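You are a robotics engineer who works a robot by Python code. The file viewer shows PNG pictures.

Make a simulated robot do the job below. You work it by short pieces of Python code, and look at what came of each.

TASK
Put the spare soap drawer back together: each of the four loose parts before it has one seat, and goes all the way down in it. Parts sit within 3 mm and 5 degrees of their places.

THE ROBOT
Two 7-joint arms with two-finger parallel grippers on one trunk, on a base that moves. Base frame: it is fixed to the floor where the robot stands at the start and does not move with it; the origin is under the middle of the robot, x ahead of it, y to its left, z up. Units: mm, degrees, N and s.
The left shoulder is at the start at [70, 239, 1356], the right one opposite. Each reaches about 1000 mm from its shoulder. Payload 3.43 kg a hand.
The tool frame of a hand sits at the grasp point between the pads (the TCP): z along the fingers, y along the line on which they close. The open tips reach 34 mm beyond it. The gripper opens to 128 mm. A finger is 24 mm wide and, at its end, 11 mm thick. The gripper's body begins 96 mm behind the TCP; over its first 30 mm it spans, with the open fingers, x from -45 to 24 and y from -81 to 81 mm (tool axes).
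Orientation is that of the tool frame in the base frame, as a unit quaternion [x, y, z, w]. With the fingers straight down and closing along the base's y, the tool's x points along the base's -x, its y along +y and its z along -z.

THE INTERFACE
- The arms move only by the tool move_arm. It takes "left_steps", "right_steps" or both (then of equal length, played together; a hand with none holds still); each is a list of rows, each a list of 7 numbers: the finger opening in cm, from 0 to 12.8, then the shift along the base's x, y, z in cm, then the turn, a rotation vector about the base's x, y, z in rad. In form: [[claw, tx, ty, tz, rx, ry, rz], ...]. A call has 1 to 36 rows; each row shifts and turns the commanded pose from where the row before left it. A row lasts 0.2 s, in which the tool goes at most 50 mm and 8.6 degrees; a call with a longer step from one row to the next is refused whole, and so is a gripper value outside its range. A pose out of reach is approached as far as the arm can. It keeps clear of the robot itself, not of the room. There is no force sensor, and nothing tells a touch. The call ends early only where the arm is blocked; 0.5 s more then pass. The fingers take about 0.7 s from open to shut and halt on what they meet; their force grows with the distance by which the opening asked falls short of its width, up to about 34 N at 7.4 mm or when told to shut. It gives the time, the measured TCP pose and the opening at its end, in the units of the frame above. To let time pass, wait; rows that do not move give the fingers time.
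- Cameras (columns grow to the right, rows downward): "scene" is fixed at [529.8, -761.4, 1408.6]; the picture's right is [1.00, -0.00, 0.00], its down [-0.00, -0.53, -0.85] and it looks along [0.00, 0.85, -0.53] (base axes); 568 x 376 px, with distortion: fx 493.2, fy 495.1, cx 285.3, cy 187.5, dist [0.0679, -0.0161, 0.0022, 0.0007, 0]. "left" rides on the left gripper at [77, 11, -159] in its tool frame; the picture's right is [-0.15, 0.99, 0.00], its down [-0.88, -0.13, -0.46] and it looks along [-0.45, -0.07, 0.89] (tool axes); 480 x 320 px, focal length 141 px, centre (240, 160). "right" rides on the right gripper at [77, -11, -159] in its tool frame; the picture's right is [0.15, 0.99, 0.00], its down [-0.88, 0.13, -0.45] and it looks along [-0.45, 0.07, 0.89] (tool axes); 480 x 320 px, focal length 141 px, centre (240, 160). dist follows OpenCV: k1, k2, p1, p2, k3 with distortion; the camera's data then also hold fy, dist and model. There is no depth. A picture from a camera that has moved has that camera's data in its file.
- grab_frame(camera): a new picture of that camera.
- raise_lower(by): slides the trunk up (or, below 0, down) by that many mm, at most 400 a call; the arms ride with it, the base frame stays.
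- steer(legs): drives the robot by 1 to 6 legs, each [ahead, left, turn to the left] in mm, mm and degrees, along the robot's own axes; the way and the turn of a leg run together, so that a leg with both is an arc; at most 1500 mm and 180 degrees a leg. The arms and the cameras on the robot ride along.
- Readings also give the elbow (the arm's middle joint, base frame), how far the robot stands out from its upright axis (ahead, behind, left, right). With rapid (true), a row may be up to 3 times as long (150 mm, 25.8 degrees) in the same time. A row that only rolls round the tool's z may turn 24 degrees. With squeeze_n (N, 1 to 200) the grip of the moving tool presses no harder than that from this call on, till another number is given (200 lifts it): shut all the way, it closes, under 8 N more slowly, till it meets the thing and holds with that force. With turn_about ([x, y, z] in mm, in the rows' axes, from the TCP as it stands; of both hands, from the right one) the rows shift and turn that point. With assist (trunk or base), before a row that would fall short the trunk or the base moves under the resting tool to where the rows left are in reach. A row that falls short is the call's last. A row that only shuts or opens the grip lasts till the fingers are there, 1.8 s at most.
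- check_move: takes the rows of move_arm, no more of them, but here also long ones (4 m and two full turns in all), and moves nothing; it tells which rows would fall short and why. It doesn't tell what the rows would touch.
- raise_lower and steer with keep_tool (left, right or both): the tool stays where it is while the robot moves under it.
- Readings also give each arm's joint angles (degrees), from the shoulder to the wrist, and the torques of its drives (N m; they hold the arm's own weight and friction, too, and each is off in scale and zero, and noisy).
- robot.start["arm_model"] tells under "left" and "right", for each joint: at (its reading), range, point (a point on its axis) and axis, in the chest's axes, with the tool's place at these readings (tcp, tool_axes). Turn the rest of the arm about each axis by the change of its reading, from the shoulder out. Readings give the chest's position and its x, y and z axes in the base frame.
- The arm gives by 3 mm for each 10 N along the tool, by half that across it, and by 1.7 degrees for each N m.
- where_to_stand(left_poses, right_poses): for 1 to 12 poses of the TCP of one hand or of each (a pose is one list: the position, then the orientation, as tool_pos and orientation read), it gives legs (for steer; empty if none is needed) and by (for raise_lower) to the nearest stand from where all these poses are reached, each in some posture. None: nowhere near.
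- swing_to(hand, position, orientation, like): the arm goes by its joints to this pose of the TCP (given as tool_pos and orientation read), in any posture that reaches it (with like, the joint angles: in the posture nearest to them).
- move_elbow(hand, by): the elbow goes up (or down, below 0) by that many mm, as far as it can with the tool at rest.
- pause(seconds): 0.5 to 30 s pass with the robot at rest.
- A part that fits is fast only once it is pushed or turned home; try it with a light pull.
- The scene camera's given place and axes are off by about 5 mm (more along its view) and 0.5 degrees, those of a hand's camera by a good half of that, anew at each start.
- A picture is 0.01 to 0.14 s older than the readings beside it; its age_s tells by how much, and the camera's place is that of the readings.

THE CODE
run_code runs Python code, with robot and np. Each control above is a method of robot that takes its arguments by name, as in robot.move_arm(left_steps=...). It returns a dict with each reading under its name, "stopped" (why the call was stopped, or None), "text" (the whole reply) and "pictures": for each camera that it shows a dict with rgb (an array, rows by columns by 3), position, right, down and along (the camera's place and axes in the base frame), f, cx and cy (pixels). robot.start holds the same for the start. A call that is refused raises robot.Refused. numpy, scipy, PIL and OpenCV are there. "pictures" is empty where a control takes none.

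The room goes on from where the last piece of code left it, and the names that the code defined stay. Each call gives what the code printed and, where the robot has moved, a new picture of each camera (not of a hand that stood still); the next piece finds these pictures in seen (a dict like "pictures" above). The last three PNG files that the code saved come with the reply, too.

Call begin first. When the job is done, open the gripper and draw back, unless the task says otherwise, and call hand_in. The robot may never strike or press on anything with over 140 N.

Request:
begin()

```text
The code runs in /workdir/runs/start0.
clock: 0.0
left_tool_pos: [437.4, 69.5, 1217.9]
left_orientation: [0.0, 1.0, 0.001, 0.0]
left_finger_gap: 128.1
left_joint angles: [150.7, 3.1, -145.8, 126.5, 146.3, -34.6, 58.3]
left_joint torques: [19.17, 3.73, 1.9, -5.34, -0.02, -0.17, -0.03]
left_elbow: [304.4, 241.5, 1716.7]
right_tool_pos: [437.5, -287.0, 1113.7]
right_orientation: [0.0, 1.0, 0.001, 0.0]
right_finger_gap: 128.0
right_joint angles: [54.3, 52.7, -45.0, 134.5, -95.2, 115.0, -107.8]
right_joint torques: [16.28, 8.12, 7.72, 0.82, 0.06, -0.11, 0.14]
right_elbow: [309.2, -567.1, 1215.5]
trunk travel left (down, up): [-836.0, 104.0]
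robot x, y, heading: [1.0, -3.7, -0.1]
stands out: [496.0, 299.0, 323.0, 650.0]
chest position: [4.3, -2.1, 1356.1]
chest axes: [[1.0, 0.0, -0.0033], [0.0, 1.0, 0.0013], [0.0033, -0.0013, 1.0]]
at 0 s; pictures: scene, right, left
```

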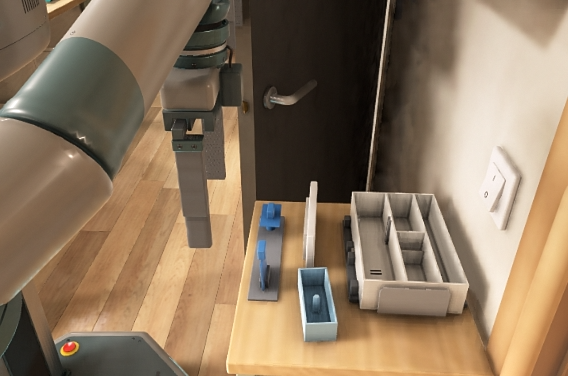

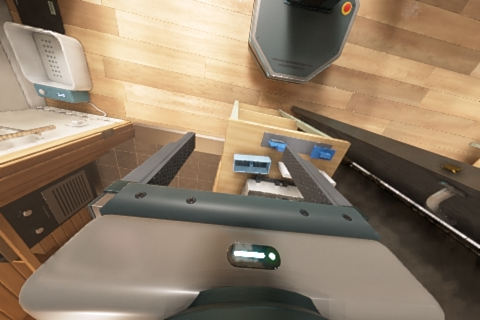

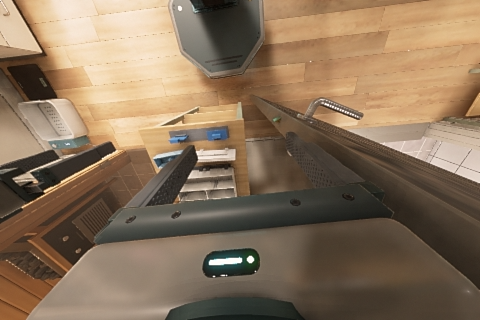

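```python
from PIL import Image
import cv2
S=robot.start
print(S.keys())
for k,v in S['pictures'].items():
    print(k,{a:(b if a!='rgb' else b.shape) for a,b in v.items()})
print(S['arm_model'])
def up(img,box,s,name):
    im=Image.fromarray(img).crop(box); im=im.resize((im.width*s,im.height*s),Image.BICUBIC); im.save(name)
up(S['pictures']['scene']['rgb'],(220,160,500,376),5,'a.png')
up(S['pictures']['right']['rgb'],(200,100,360,220),7,'b.png')
up(S['pictures']['left']['rgb'],(130,100,270,220),7,'c.png')
```

```text
dict_keys(['stopped', 'text', 'clock', 'left_tool_pos', 'left_orientation', 'left_finger_gap', 'left_joint angles', 'left_joint torques', 'left_elbow', 'right_tool_pos', 'right_orientation', 'right_finger_gap', 'right_joint angles', 'right_joint torques', 'right_elbow', 'trunk travel left (down, up)', 'robot x, y, heading', 'stands out', 'chest position', 'chest axes', 'pictures', 'arm_model'])
scene {'position': array([ 529.8, -761.4, 1408.6]), 'right': array([ 1.    , -0.0017,  0.    ]), 'down': array([-0.0009, -0.5262, -0.8503]), 'along': array([ 0.0014,  0.8503, -0.5262]), 'f': 493.2, 'cx': 285.3, 'cy': 187.5, 'fy': 495.1, 'dist': array([ 0.0679, -0.0161,  0.0022,  0.0007,  0.    ]), 'model': 'radial', 'age_s': 0.094, 'rgb': (376, 568, 3)}
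right {'position': array([ 360.4, -296.8, 1272.5]), 'right': array([-1.465e-01,  9.892e-01, -1.000e-04]), 'down': array([0.8808, 0.1305, 0.455 ]), 'along': array([ 0.4501,  0.0666, -0.8904]), 'f': 141.4, 'cx': 240.0, 'cy': 160.0, 'age_s': 0.027, 'rgb': (320, 480, 3)}
left {'position': array([ 360.8,   83.4, 1376.7]), 'right': array([0.1468, 0.9892, 0.0025]), 'down': array([ 0.8805, -0.1318,  0.4554]), 'along': array([ 0.4508, -0.0646, -0.8903]), 'f': 141.4, 'cx': 240.0, 'cy': 160.0, 'age_s': 0.031, 'rgb': (320, 480, 3)}
{'left': {'at': [150.73, 3.05, -145.78, 126.46, 146.32, -34.63, 58.31], 'range': [[-66.0, 170.0], [-23.0, 147.0], [-147.0, 147.0], [2.0, 144.0], [-164.0, 164.0], [-115.0, 115.0], [-172.0, 172.0]], 'point': [[65.5, 165.1, 0.4], [65.5, 241.2, 0.3], [127.9, 248.2, 112.4], [297.6, 246.1, 361.8], [357.4, 184.5, 289.1], [427.1, 73.6, 101.4], [427.5, 73.5, 46.4]], 'axis': [[0.0, -1.0, 0.0013], [-0.8739, 0.0006, 0.4861], [-0.4854, -0.0544, -0.8726], [0.4701, 0.8253, -0.3129], [-0.3044, 0.4844, 0.8202], [-0.8506, -0.5258, -0.0052], [-0.0069, 0.0013, 1.0]], 'slides': [False, False, False, False, False, False, False], 'tcp': [428.7, 73.3, -134.6], 'tool_axes': [[-1.0, -0.0006, -0.0069], [-0.0006, 1.0, -0.0013], [0.0069, -0.0013, -1.0]]}, 'right': {'at': [54.32, 52.73, -44.98, 134.49, -95.17, 115.02, -107.77], 'range': [[-66.0, 170.0], [-23.0, 147.0], [-147.0, 147.0], [2.0, 144.0], [-164.0, 164.0], [-115.0, 115.0], [-172.0, 172.0]], 'point': [[65.5, -161.5, 0.8], [65.5, -237.7, 0.9], [128.9, -340.0, -44.2], [305.1, -564.8, -141.2], [366.0, -480.5, -98.1], [428.7, -282.9, -1.2], [429.0, -282.9, -56.2]], 'axis': [[0.0, -1.0, 0.0013], [-0.5806, -0.0011, -0.8142], [0.493, -0.7963, -0.3506], [-0.0478, -0.4271, 0.9029], [0.2741, 0.8636, 0.4231], [-0.9523, 0.3052, -0.0059],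 [0.0057, -0.0016, -1.0]], 'slides': [False, False, False, False, False, False, False], 'tcp': [430.1, -283.2, -237.2], 'tool_axes': [[-1.0, 0.0, -0.0057], [0.0, 1.0, -0.0016], [0.0057, -0.0016, -1.0]]}}
at 0 s; pictures: a.png, b.png, c.png
```

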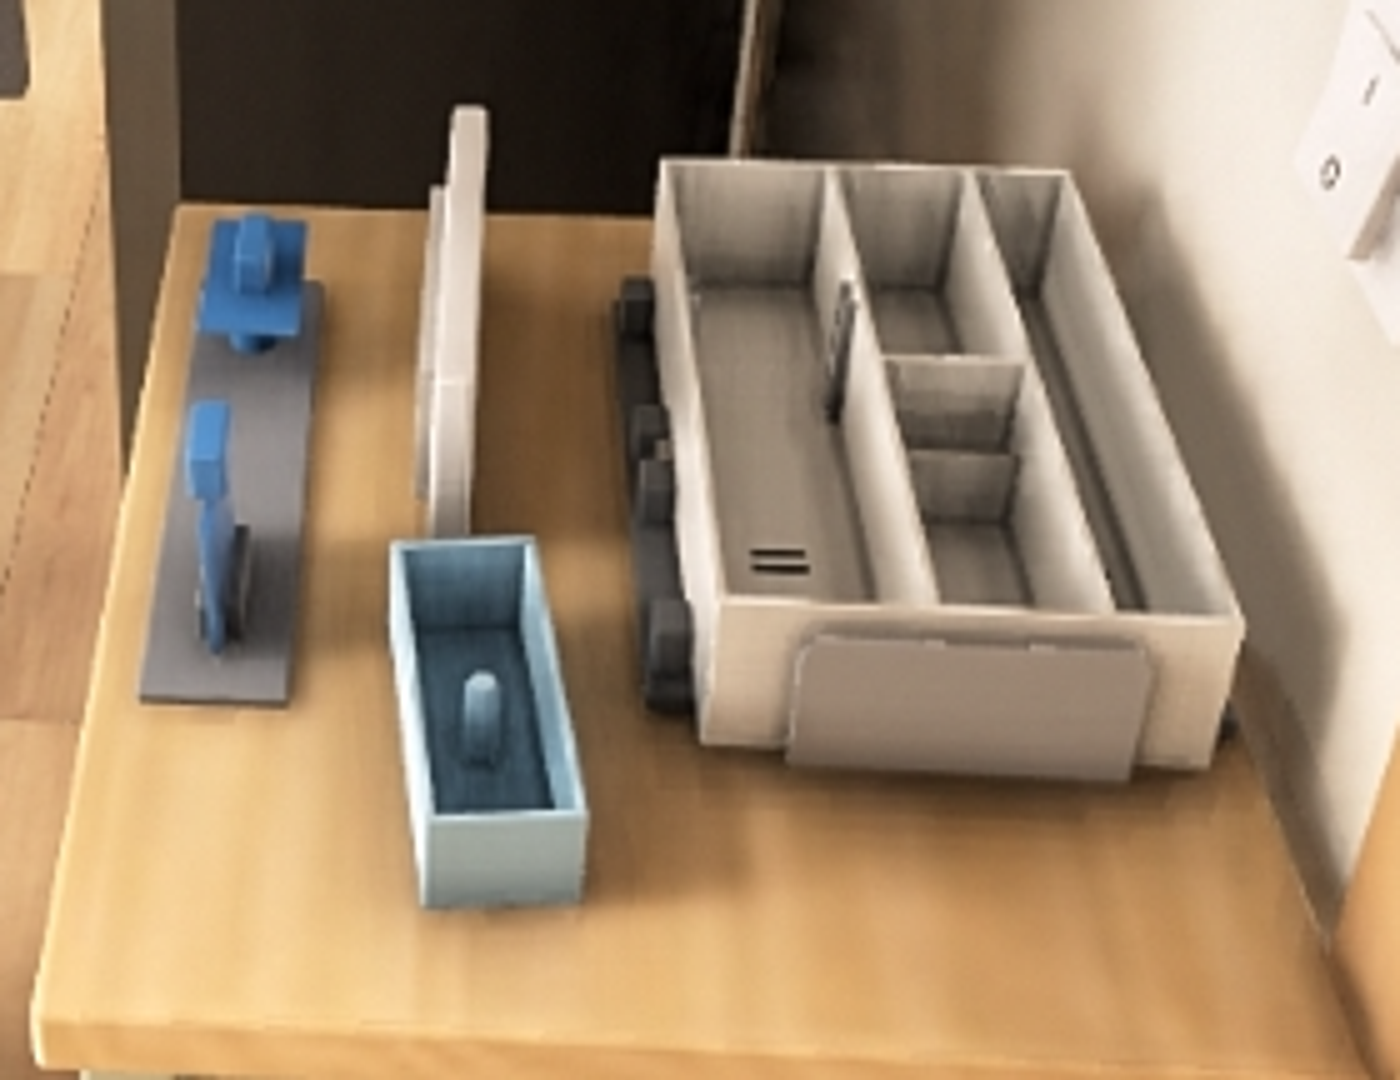

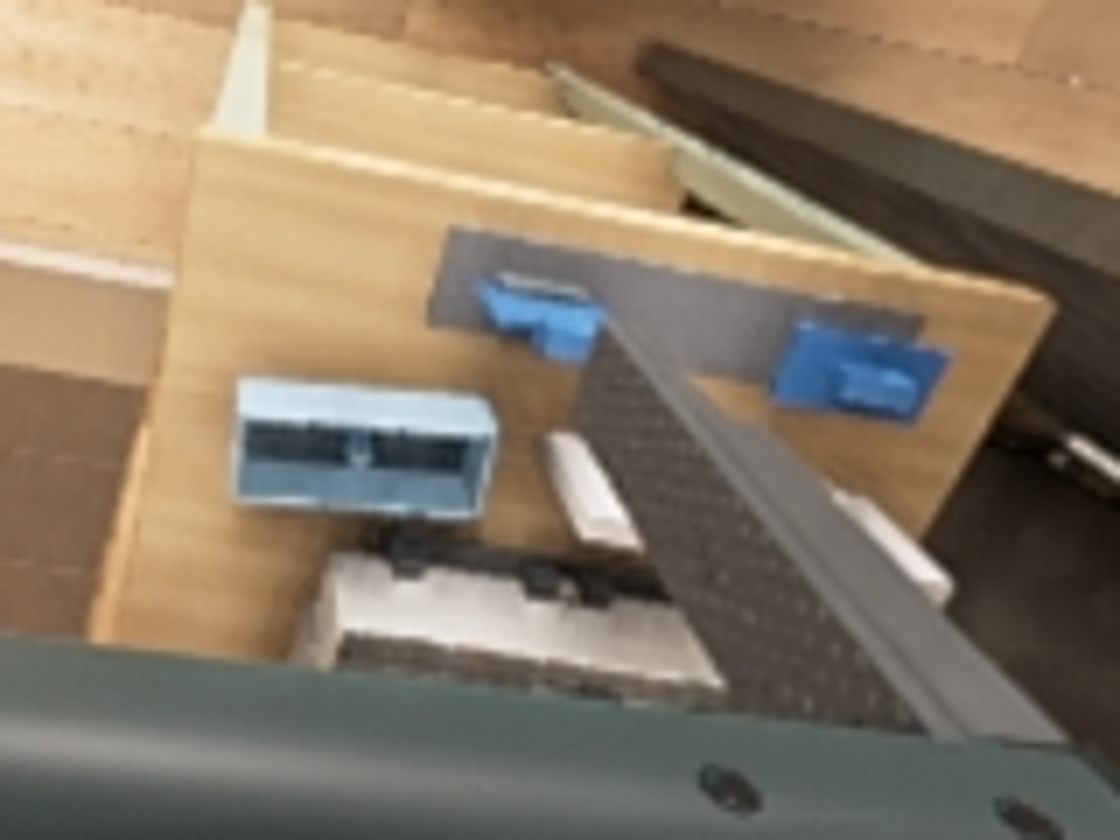

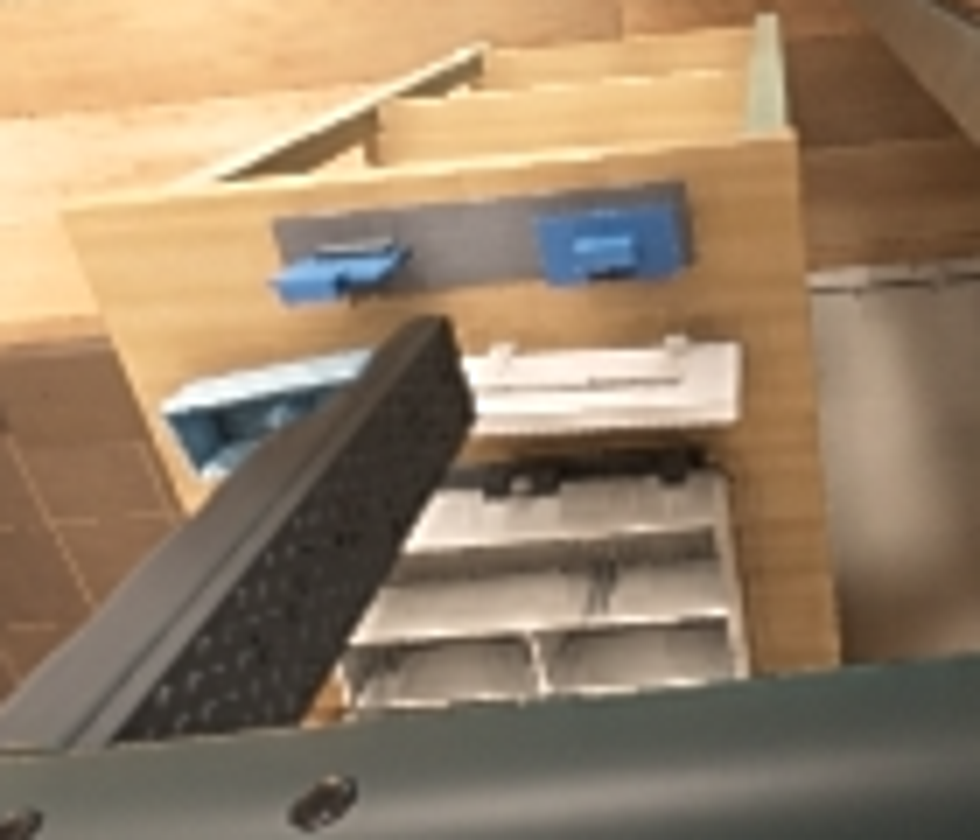

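```python
from scipy.spatial.transform import Rotation as Rot
def ray(P,u,v):
    if 'dist' in P:
        K=np.array([[P['f'],0,P['cx']],[0,P['fy'],P['cy']],[0,0,1]])
        x,y=cv2.undistortPoints(np.array([[[u,v]]],float),K,P['dist'])[0,0]
    else:
        x=(u-P['cx'])/P['f']; y=(v-P['cy'])/P['f']
    d=P['along']+x*P['right']+y*P['down']
    return np.array(P['position'],float),d/np.linalg.norm(d)
def proj(P,X):
    X=np.atleast_2d(np.array(X,float))-P['position']
    x=X@P['right']/(X@P['along']); y=X@P['down']/(X@P['along'])
    if 'dist' in P:
        k1,k2,p1,p2,k3=P['dist']; r2=x*x+y*y; c=1+k1*r2+k2*r2**2+k3*r2**3
        x,y=x*c+2*p1*x*y+p2*(r2+2*x*x), y*c+p1*(r2+2*y*y)+2*p2*x*y
        return np.c_[P['cx']+P['f']*x,P['cy']+P['fy']*y]
    return np.c_[P['cx']+P['f']*x,P['cy']+P['f']*y]
def tri(*obs):
    A=np.zeros((3,3));b=np.zeros(3);rs=[]
    for P,u,v in obs:
        o,d=ray(P,u,v);M=np.eye(3)-np.outer(d,d);A+=M;b+=M@o;rs.append((o,M))
    X=np.linalg.solve(A,b)
    return X.round(1),[round(float(np.linalg.norm(M@(X-o))),1) for o,M in rs]
def onz(P,u,v,z):
    o,d=ray(P,u,v);return (o+d*(z-o[2])/d[2]).round(1)
sc,r0,l0=[S['pictures'][k] for k in('scene','right','left')]
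A=lambda x,y:(sc,220+x/5-.5,160+y/5-.5)
B=lambda x,y:(r0,200+x/7-.5,100+y/7-.5)
C=lambda x,y:(l0,130+x/7-.5,100+y/7-.5)
print('table near',tri(A(35,1015),B(205,135),C(62,210)))
print('table far',tri(A(178,205),B(1055,300),C(795,132)))
print('mat near',tri(A(140,697),B(452,228),C(275,218)))
print('cup near-left top',tri(A(425,815),B(238,403),C(165,410)))
print('drawer far-left top',tri(A(662,160),C(735,525)))
print('drawer near-left top',tri(A(720,598),B(338,630)))
print('panel far top',tri(A(487,107),B(945,600),C(738,420)))
print('panel near top',tri(A(472,380),B(582,545)))
print('div tab',tri(A(207,430),B(565,345),C(310,293)))
print('cap tab',tri(A(252,235),B(878,390),C(610,260)))
```

```text
table near (array([ 446.3, -314.2,  852. ]), [5.3, 3.5, 3.3])
table far (array([464.4,  80. , 848.8]), [8.4, 7.3, 3.4])
mat near (array([ 467.8, -202.4,  855.6]), [6.2, 5.3, 4.8])
cup near-left top (array([ 551.7, -283.4,  889.9]), [7.4, 7.0, 2.8])
drawer far-left top (array([654.7,  19.8, 915.6]), [1.1, 1.1])
drawer near-left top (array([ 639.8, -229.7,  923. ]), [3.8, 3.8])
panel far top (array([586.1,  33. , 924.6]), [7.5, 6.6, 0.9])
panel near top (array([ 573.8, -139. ,  931.7]), [3.3, 3.3])
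div tab (array([ 489.6, -162.5,  925.4]), [7.3, 7.5, 3.9])
cap tab (array([500.1, -19.8, 901.8]), [6.9, 7.2, 2.0])
at 0 s; pictures: none, as the robot has not moved
```

```python
print('table right near', onz(sc,487,352,850), 'right', onz(sc,468,290,850))
print('drawer top corners', [onz(sc,220+x/5-.5,160+y/5-.5,920) for x,y in [(662,160),(1070,172),(1240,615),(720,598)]])
print('handle', tri((sc,270,97),(r0,435,205),(l0,312,108)))
print('handle2', tri((sc,314,84),(l0,360,115)))
up(sc['rgb'],(0,0,568,376),2,'a.png')
up(r0['rgb'],(0,0,480,320),3,'b.png')
up(l0['rgb'],(0,0,480,320),3,'c.png')
print(S['text'])
```

```text
table right near [ 809.6 -289.5  850. ] right [ 822.7 -168.8  850. ]
drawer top corners [array([654.7,  13.9, 920. ]), array([802.7,   5.8, 920. ]), array([ 790.1, -227.9,  920. ]), array([ 643.6, -222.3,  920. ])]
handle (array([ 491.3,  235.2, 1013.3]), [8.6, 56.5, 63.1])
handle2 (array([546. , 437.7, 952.3]), [61.7, 61.7])
clock: 0.0
left_tool_pos: [437.4, 69.5, 1217.9]
left_orientation: [0.0, 1.0, 0.001, 0.0]
left_finger_gap: 128.1
left_joint angles: [150.7, 3.1, -145.8, 126.5, 146.3, -34.6, 58.3]
left_joint torques: [19.17, 3.73, 1.9, -5.34, -0.02, -0.17, -0.03]
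left_elbow: [304.4, 241.5, 1716.7]
right_tool_pos: [437.5, -287.0, 1113.7]
right_orientation: [0.0, 1.0, 0.001, 0.0]
right_finger_gap: 128.0
right_joint angles: [54.3, 52.7, -45.0, 134.5, -95.2, 115.0, -107.8]
right_joint torques: [16.28, 8.12, 7.72, 0.82, 0.06, -0.11, 0.14]
right_elbow: [309.2, -567.1, 1215.5]
trunk travel left (down, up): [-836.0, 104.0]
robot x, y, heading: [1.0, -3.7, -0.1]
stands out: [496.0, 299.0, 323.0, 650.0]
chest position: [4.3, -2.1, 1356.1]
chest axes: [[1.0, 0.0, -0.0033], [0.0, 1.0, 0.0013], [0.0033, -0.0013, 1.0]]
at 0 s; pictures: a.png, b.png, c.png
```

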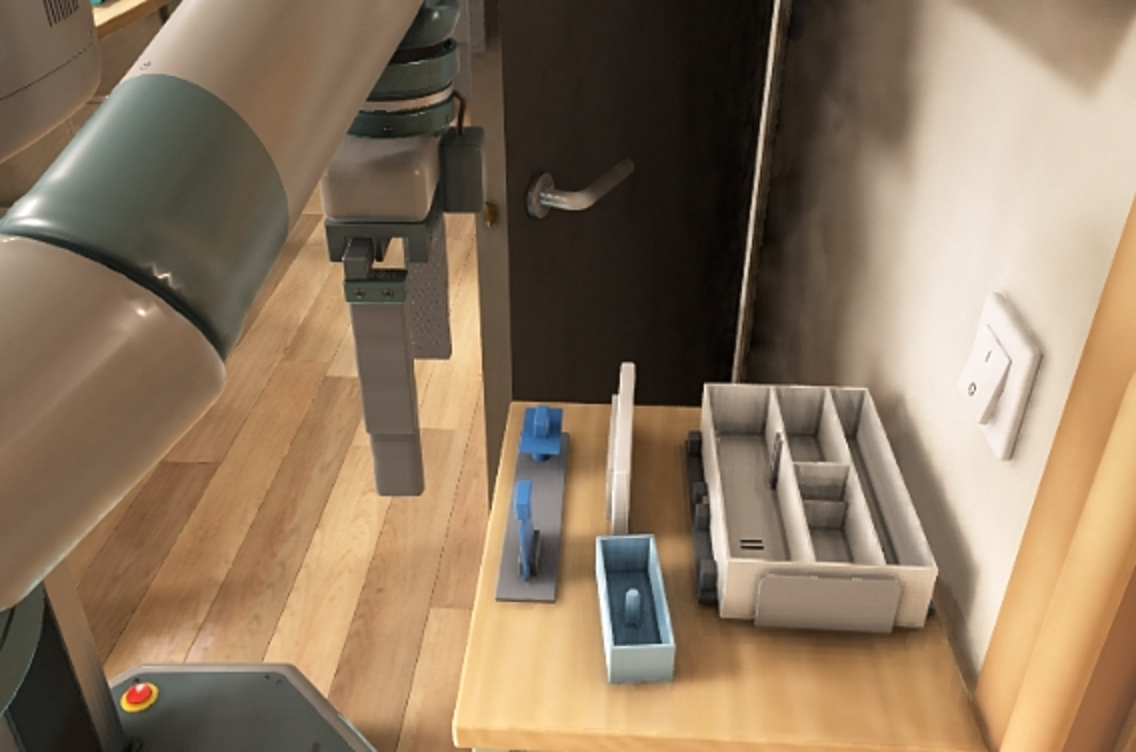

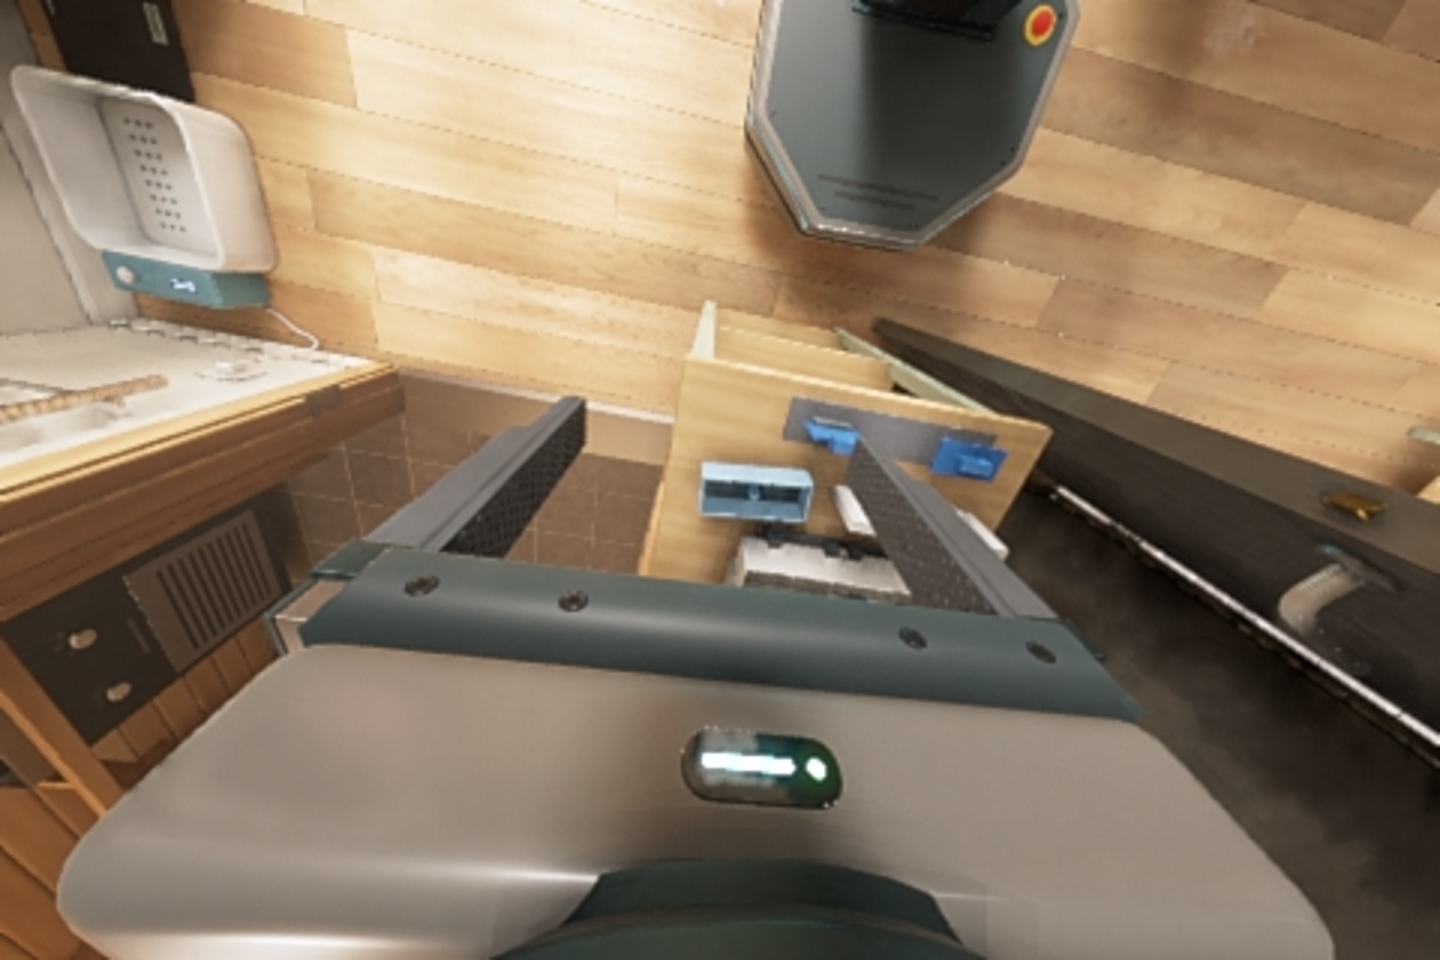

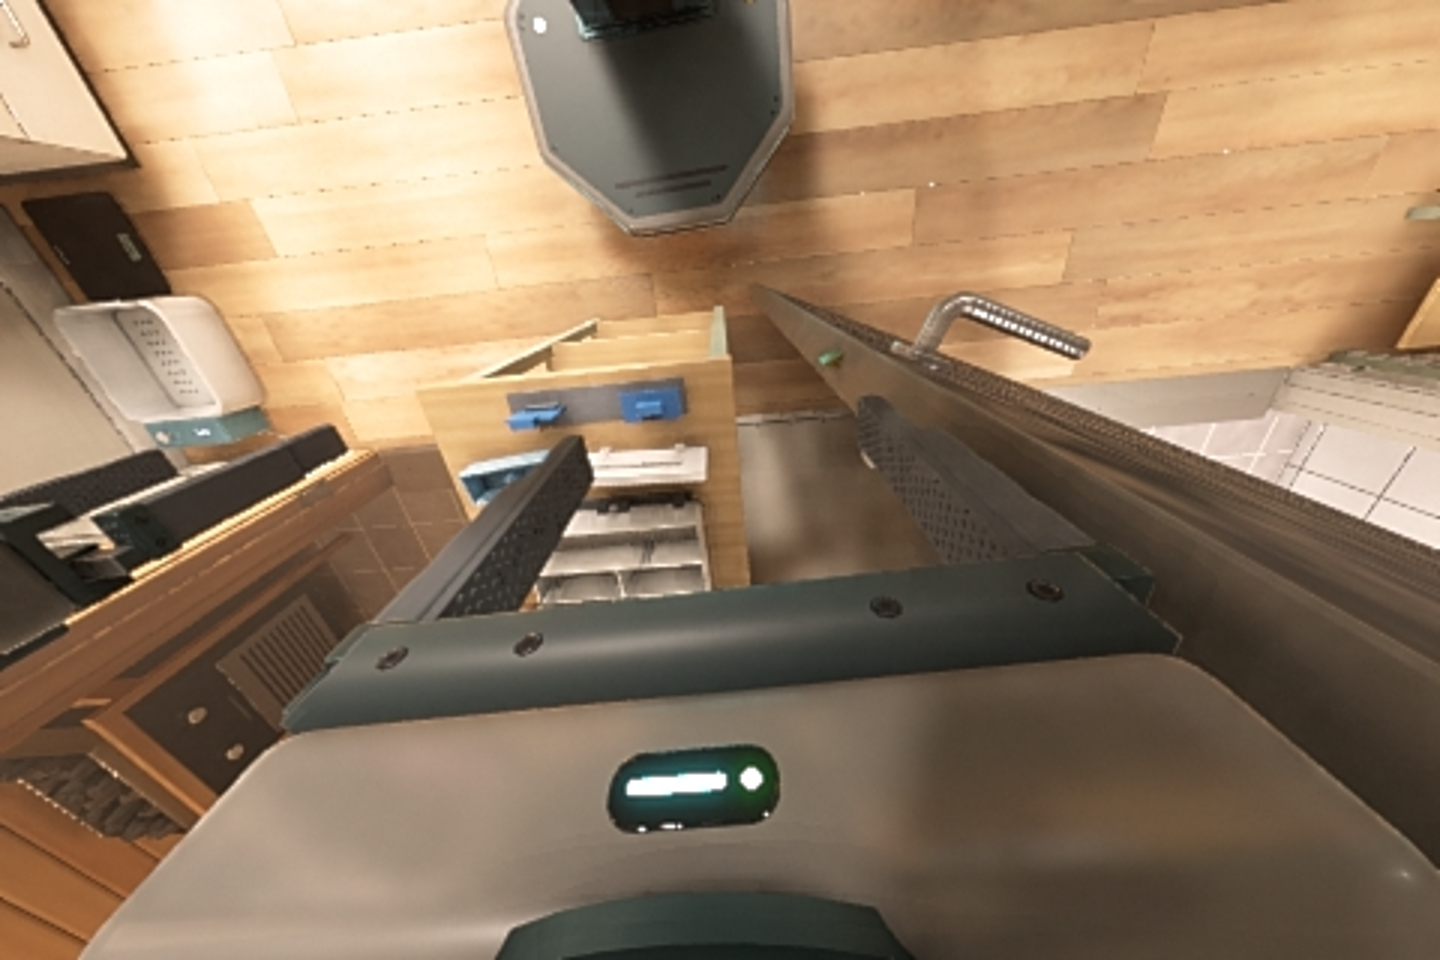

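```python
import pickle
R0=Rot.from_quat([0,1,0,0])
def ori(yaw=0,pitch=0,roll=0):
    # yaw about base z; pitch>0 : fingers swing away from camera side (toward +x at yaw 0)
    return Rot.from_euler('z',yaw,degrees=True)*Rot.from_euler('y',-pitch,degrees=True)*Rot.from_euler('x',roll,degrees=True)*R0
cmd={h:dict(p=np.array(S[h+'_tool_pos'],float),R=Rot.from_quat(S[h+'_orientation']),g=128.) for h in('left','right')}
last=S
def rows_to(h,p=None,R=None,g=None,step=30,ang=7,c=None):
    c=c or cmd[h]
    p=c['p'] if p is None else np.array(p,float); R=c['R'] if R is None else R; g=c['g'] if g is None else g
    d=p-c['p']; rv=(R*c['R'].inv()).as_rotvec()
    n=int(max(1,np.ceil(np.linalg.norm(d)/step),np.ceil(np.degrees(np.linalg.norm(rv))/ang)))
    return [[g/10,*(d/n/10),*(rv/n)] for i in range(n)],p,R,g
def rep(r,h='right'):
    Rm=Rot.from_quat(r[h+'_orientation'])
    print(h,'pos',r[h+'_tool_pos'],'err',(np.array(r[h+'_tool_pos'])-cmd[h]['p']).round(1),'rot err',np.degrees((Rm*cmd[h]['R'].inv()).as_rotvec()).round(2),'gap',r[h+'_finger_gap'],'q',r[h+'_joint angles'],'elb',r[h+'_elbow'],'stop',r['stopped'])
def go(p=None,R=None,g=None,h='right',step=30,ang=7,hold=0,quiet=False,**kw):
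    global last
    rows,p,R,g=rows_to(h,p,R,g,step,ang)
    rows+= [[g/10,0,0,0,0,0,0]]*hold
    for i in range(0,len(rows),36):
        r=robot.move_arm(**{h+'_steps':[[float(x) for x in w] for w in rows[i:i+36]]},**kw)
        last=r
        if r['stopped']:
            print('STOPPED',r['text'])
            cmd[h].update(p=np.array(r[h+'_tool_pos'],float),R=Rot.from_quat(r[h+'_orientation']),g=g)
            raise RuntimeError('stopped')
    cmd[h].update(p=p,R=R,g=g)
    if not quiet: rep(r,h)
    return r
def chk(wps,h='right'):
    c=dict(cmd[h]);rows=[]
    for p,R in wps:
        rw,p,R,g=rows_to(h,p,R,None,step=100,ang=20,c=c);rows+=rw;c=dict(p=p,R=R,g=g)
    print(robot.check_move(**{h+'_steps':[[float(x) for x in w] for w in rows]})['text'])
V={}
def snap(name,cam='right'):
    r=robot.grab_frame(camera=cam);P=dict(r['pictures'][cam])
    if cam!='scene':
        src=r if cam+'_tool_pos' in r else last
        P['tp']=np.array(src[cam+'_tool_pos'],float);P['tR']=Rot.from_quat(src[cam+'_orientation'])
    V[name]=P;return P
def onx(P,u,v,x):
    o,d=ray(P,u,v);return (o+d*(x-o[0])/d[0]).round(1)
def ony(P,u,v,y):
    o,d=ray(P,u,v);return (o+d*(y-o[1])/d[1]).round(1)
print('switch',[onx(sc,u,v,825) for u,v in[(500,146),(520,175),(503,229),(485,195)]])
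chk([([560,-287,1113],ori()),([600,-130,1050],ori())])
r=go([560,-240,1060],ori())
print(r['text']); P=snap('a1'); print(robot.grab_frame(camera='right').keys())
up(P['rgb'],(140,70,380,220),6,'a.png')
```

```text
switch [array([ 825. , -149.8, 1096.8]), array([ 825. , -219.7, 1091.8]), array([ 825. , -216.3, 1005.6]), array([ 825. , -142.7, 1012.8])]
every row is in reach
right pos [558.1, -237.3, 1062.5] err [-1.9  2.7  2.5] rot err [0.11 0.11 0.  ] gap 128.0 q [68.5, 44.7, -69.2, 112.1, -102.3, 100.3, -116.5] elb [378.5, -518.2, 1247.4] stop None
clock: 2.5
left_tool_pos: [437.5, 69.3, 1218.1]
left_orientation: [0.0, 1.0, 0.001, 0.0]
left_finger_gap: 128.1
left_joint angles: [150.8, 3.1, -145.6, 126.4, 146.4, -34.9, 58.3]
left_joint torques: [18.87, 3.26, 1.71, -5.36, -0.07, -0.22, -0.07]
left_elbow: [304.3, 244.0, 1715.4]
right_tool_pos: [558.1, -237.3, 1062.5]
right_orientation: [0.0, 1.0, 0.001, -0.001]
right_finger_gap: 128.0
right_joint angles: [68.5, 44.7, -69.2, 112.1, -102.3, 100.3, -116.5]
right_joint torques: [22.7, 3.62, 9.34, 1.62, 0.1, -0.02, 0.16]
right_elbow: [378.5, -518.2, 1247.4]
right joints allow a turn about the tool's z of: [290.0, -50.0]
trunk travel left (down, up): [-836.0, 104.0]
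robot x, y, heading: [1.0, -3.7, -0.1]
stands out: [611.0, 299.0, 323.0, 600.0]
chest position: [4.6, -1.9, 1354.7]
chest axes: [[1.0, 0.0, -0.0036], [0.0, 1.0, 0.0011], [0.0036, -0.0011, 1.0]]
dict_keys(['stopped', 'text', 'taken', 'pictures'])
at 3 s; pictures: scene, right, a.png
```

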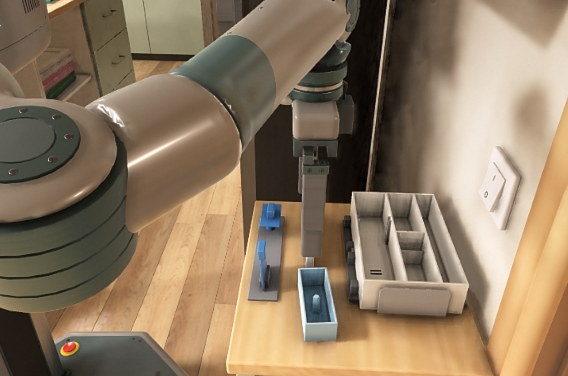

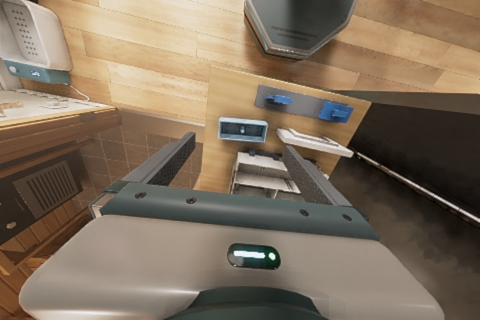

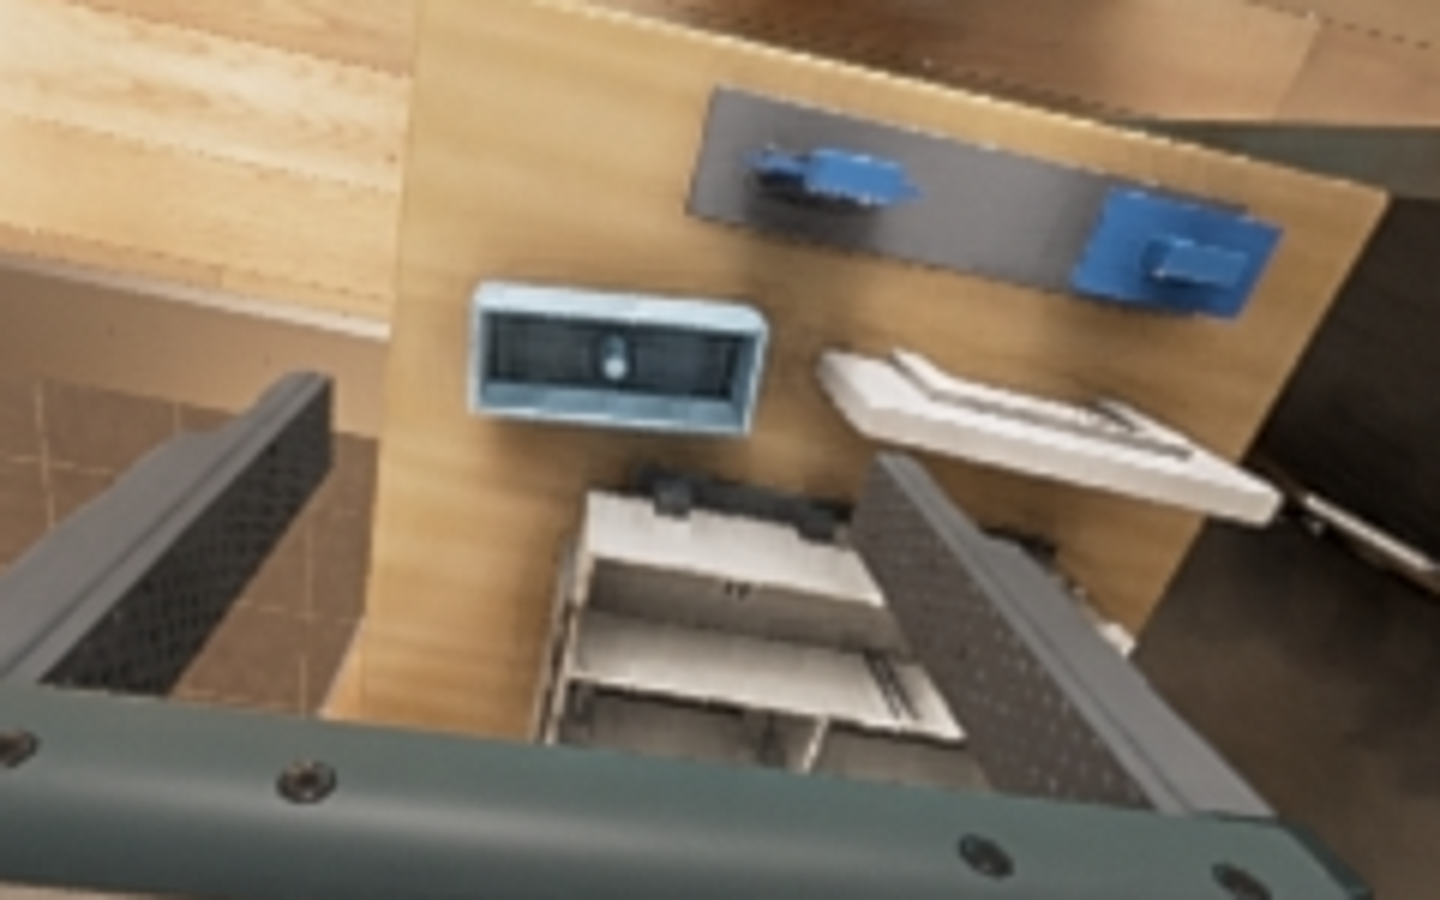

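```python
r=go([680,-170,1010],ori(),hold=2); P=snap('a2'); up(P['rgb'],(140,70,380,220),6,'a.png')
r=go([720,-110,1000],ori(),hold=2); P=snap('a3'); up(P['rgb'],(120,60,360,210),6,'b.png')
print(r['text'])
```

```text
right pos [678.3, -167.1, 1013.2] err [-1.7  2.9  3.2] rot err [0.11 0.11 0.  ] gap 128.0 q [70.3, 28.0, -73.0, 83.7, -108.1, 95.1, -127.8] elb [444.1, -413.7, 1230.2] stop None
right pos [719.6, -106.8, 1002.9] err [-0.4  3.2  2.9] rot err [0.   0.11 0.  ] gap 128.0 q [72.1, 17.8, -74.6, 69.7, -109.4, 92.9, -130.9] elb [471.1, -339.9, 1235.1] stop None
clock: 5.5
left_tool_pos: [437.3, 69.8, 1218.1]
left_orientation: [0.0, 1.0, 0.001, 0.0]
left_finger_gap: 128.1
left_joint angles: [150.9, 3.0, -145.6, 126.5, 146.4, -34.8, 58.4]
left_joint torques: [18.36, 4.21, 1.63, -5.48, -0.02, -0.24, -0.06]
left_elbow: [301.9, 245.0, 1715.5]
right_tool_pos: [719.6, -106.8, 1002.9]
right_orientation: [0.0, 1.0, 0.0, -0.001]
right_finger_gap: 128.0
right_joint angles: [72.1, 17.8, -74.6, 69.7, -109.4, 92.9, -130.9]
right_joint torques: [29.42, -0.1, 8.61, 2.77, -0.02, -0.18, 0.18]
right_elbow: [471.1, -339.9, 1235.1]
right joints allow a turn about the tool's z of: [320.0, -40.0]
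trunk travel left (down, up): [-836.0, 104.0]
robot x, y, heading: [1.0, -3.7, -0.1]
stands out: [774.0, 299.0, 323.0, 425.0]
chest position: [5.8, -0.1, 1354.8]
chest axes: [[1.0, -0.0001, -0.0041], [0.0001, 1.0, 0.0006], [0.0041, -0.0006, 1.0]]
at 6 s; pictures: scene, right, a.png, b.png
```

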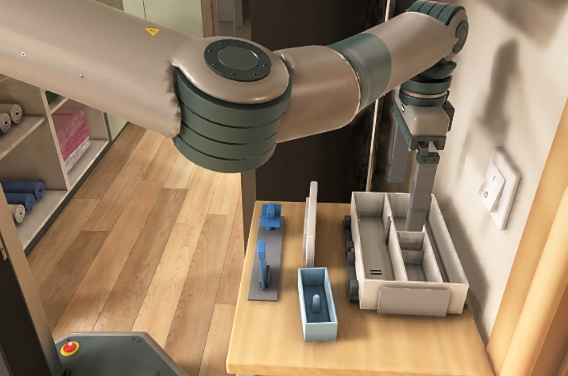

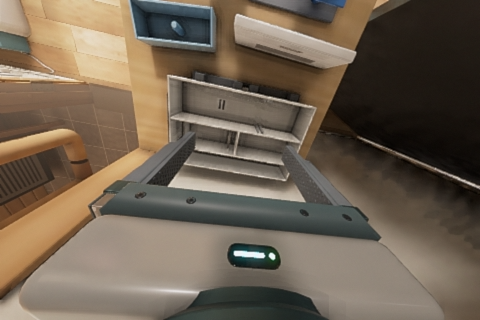

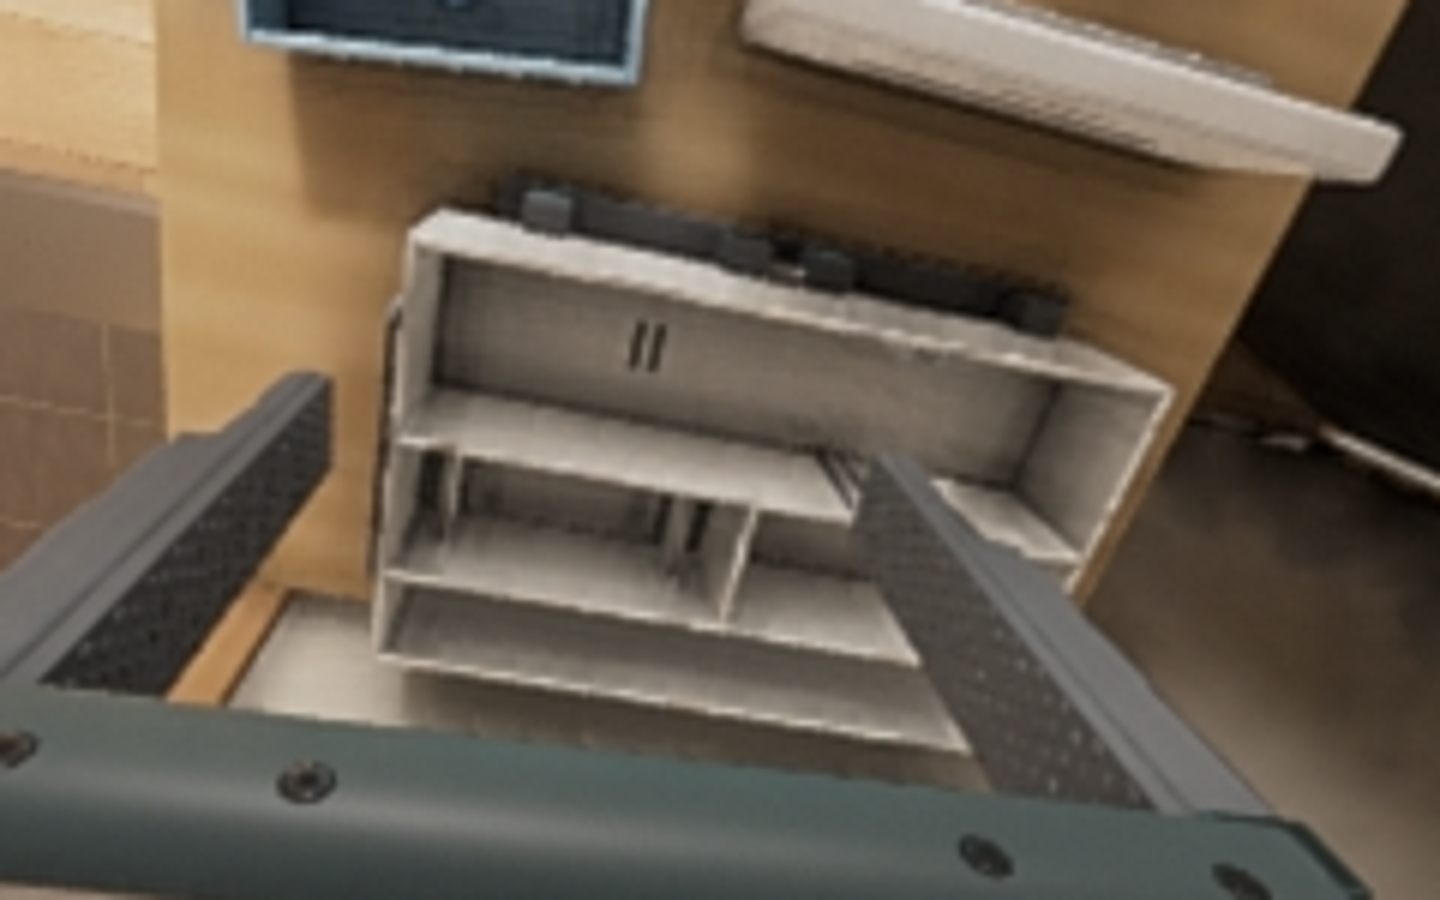

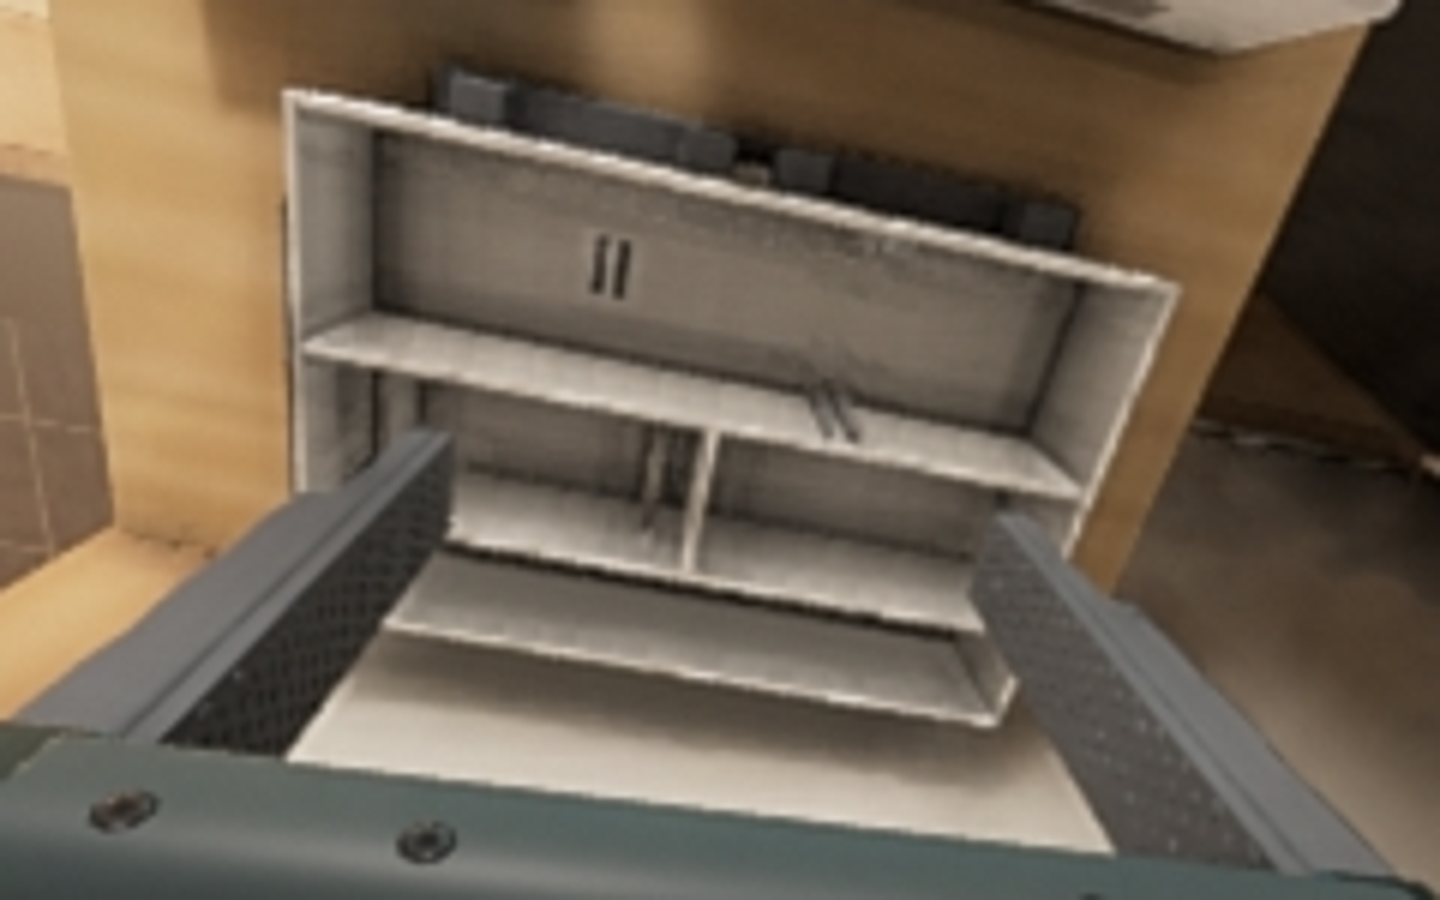

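```python
r=go([640,-60,1000],ori(),hold=2); P=snap('a4'); up(P['rgb'],(120,40,360,200),6,'a.png')
chk([([600,-100,1000],ori(-45)),([580,-100,1000],ori(-90)),([580,-240,1000],ori(-90))])
r=go([600,-100,1000],ori(-45),hold=2); P=snap('a5')
r=go([580,-100,1000],ori(-90),hold=2); P=snap('a6'); up(P['rgb'],(120,30,360,200),6,'b.png')
r=go([580,-260,1000],ori(-90),hold=2); P=snap('a7'); up(P['rgb'],(120,30,360,200),6,'c.png')
```

```text
right pos [639.2, -57.2, 1001.1] err [-0.8  2.8  1.1] rot err [0.11 0.11 0.  ] gap 128.0 q [69.5, 18.8, -75.8, 86.9, -109.9, 95.8, -115.4] elb [460.1, -348.5, 1218.6] stop None
every row is in reach
right pos [598.4, -98.1, 1000.4] err [-1.6  1.9  0.4] rot err [ 0.    0.   -0.03] gap 128.0 q [64.6, 25.1, -71.1, 98.2, -112.2, 100.0, -67.8] elb [435.5, -392.9, 1194.7] stop None
right pos [577.5, -98.3, 1001.3] err [-2.5  1.7  1.3] rot err [-0.    0.16 -0.16] gap 128.0 q [64.9, 26.5, -72.7, 102.3, -111.0, 99.5, -19.3] elb [433.5, -403.4, 1196.4] stop None
right pos [577.0, -258.0, 1002.7] err [-3.   2.   2.7] rot err [-0.    0.16 -0.  ] gap 128.0 q [63.1, 45.2, -69.9, 106.2, -107.9, 95.2, -33.2] elb [362.4, -522.9, 1221.8] stop None
at 13 s; pictures: scene, right, a.png, b.png, c.png
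```

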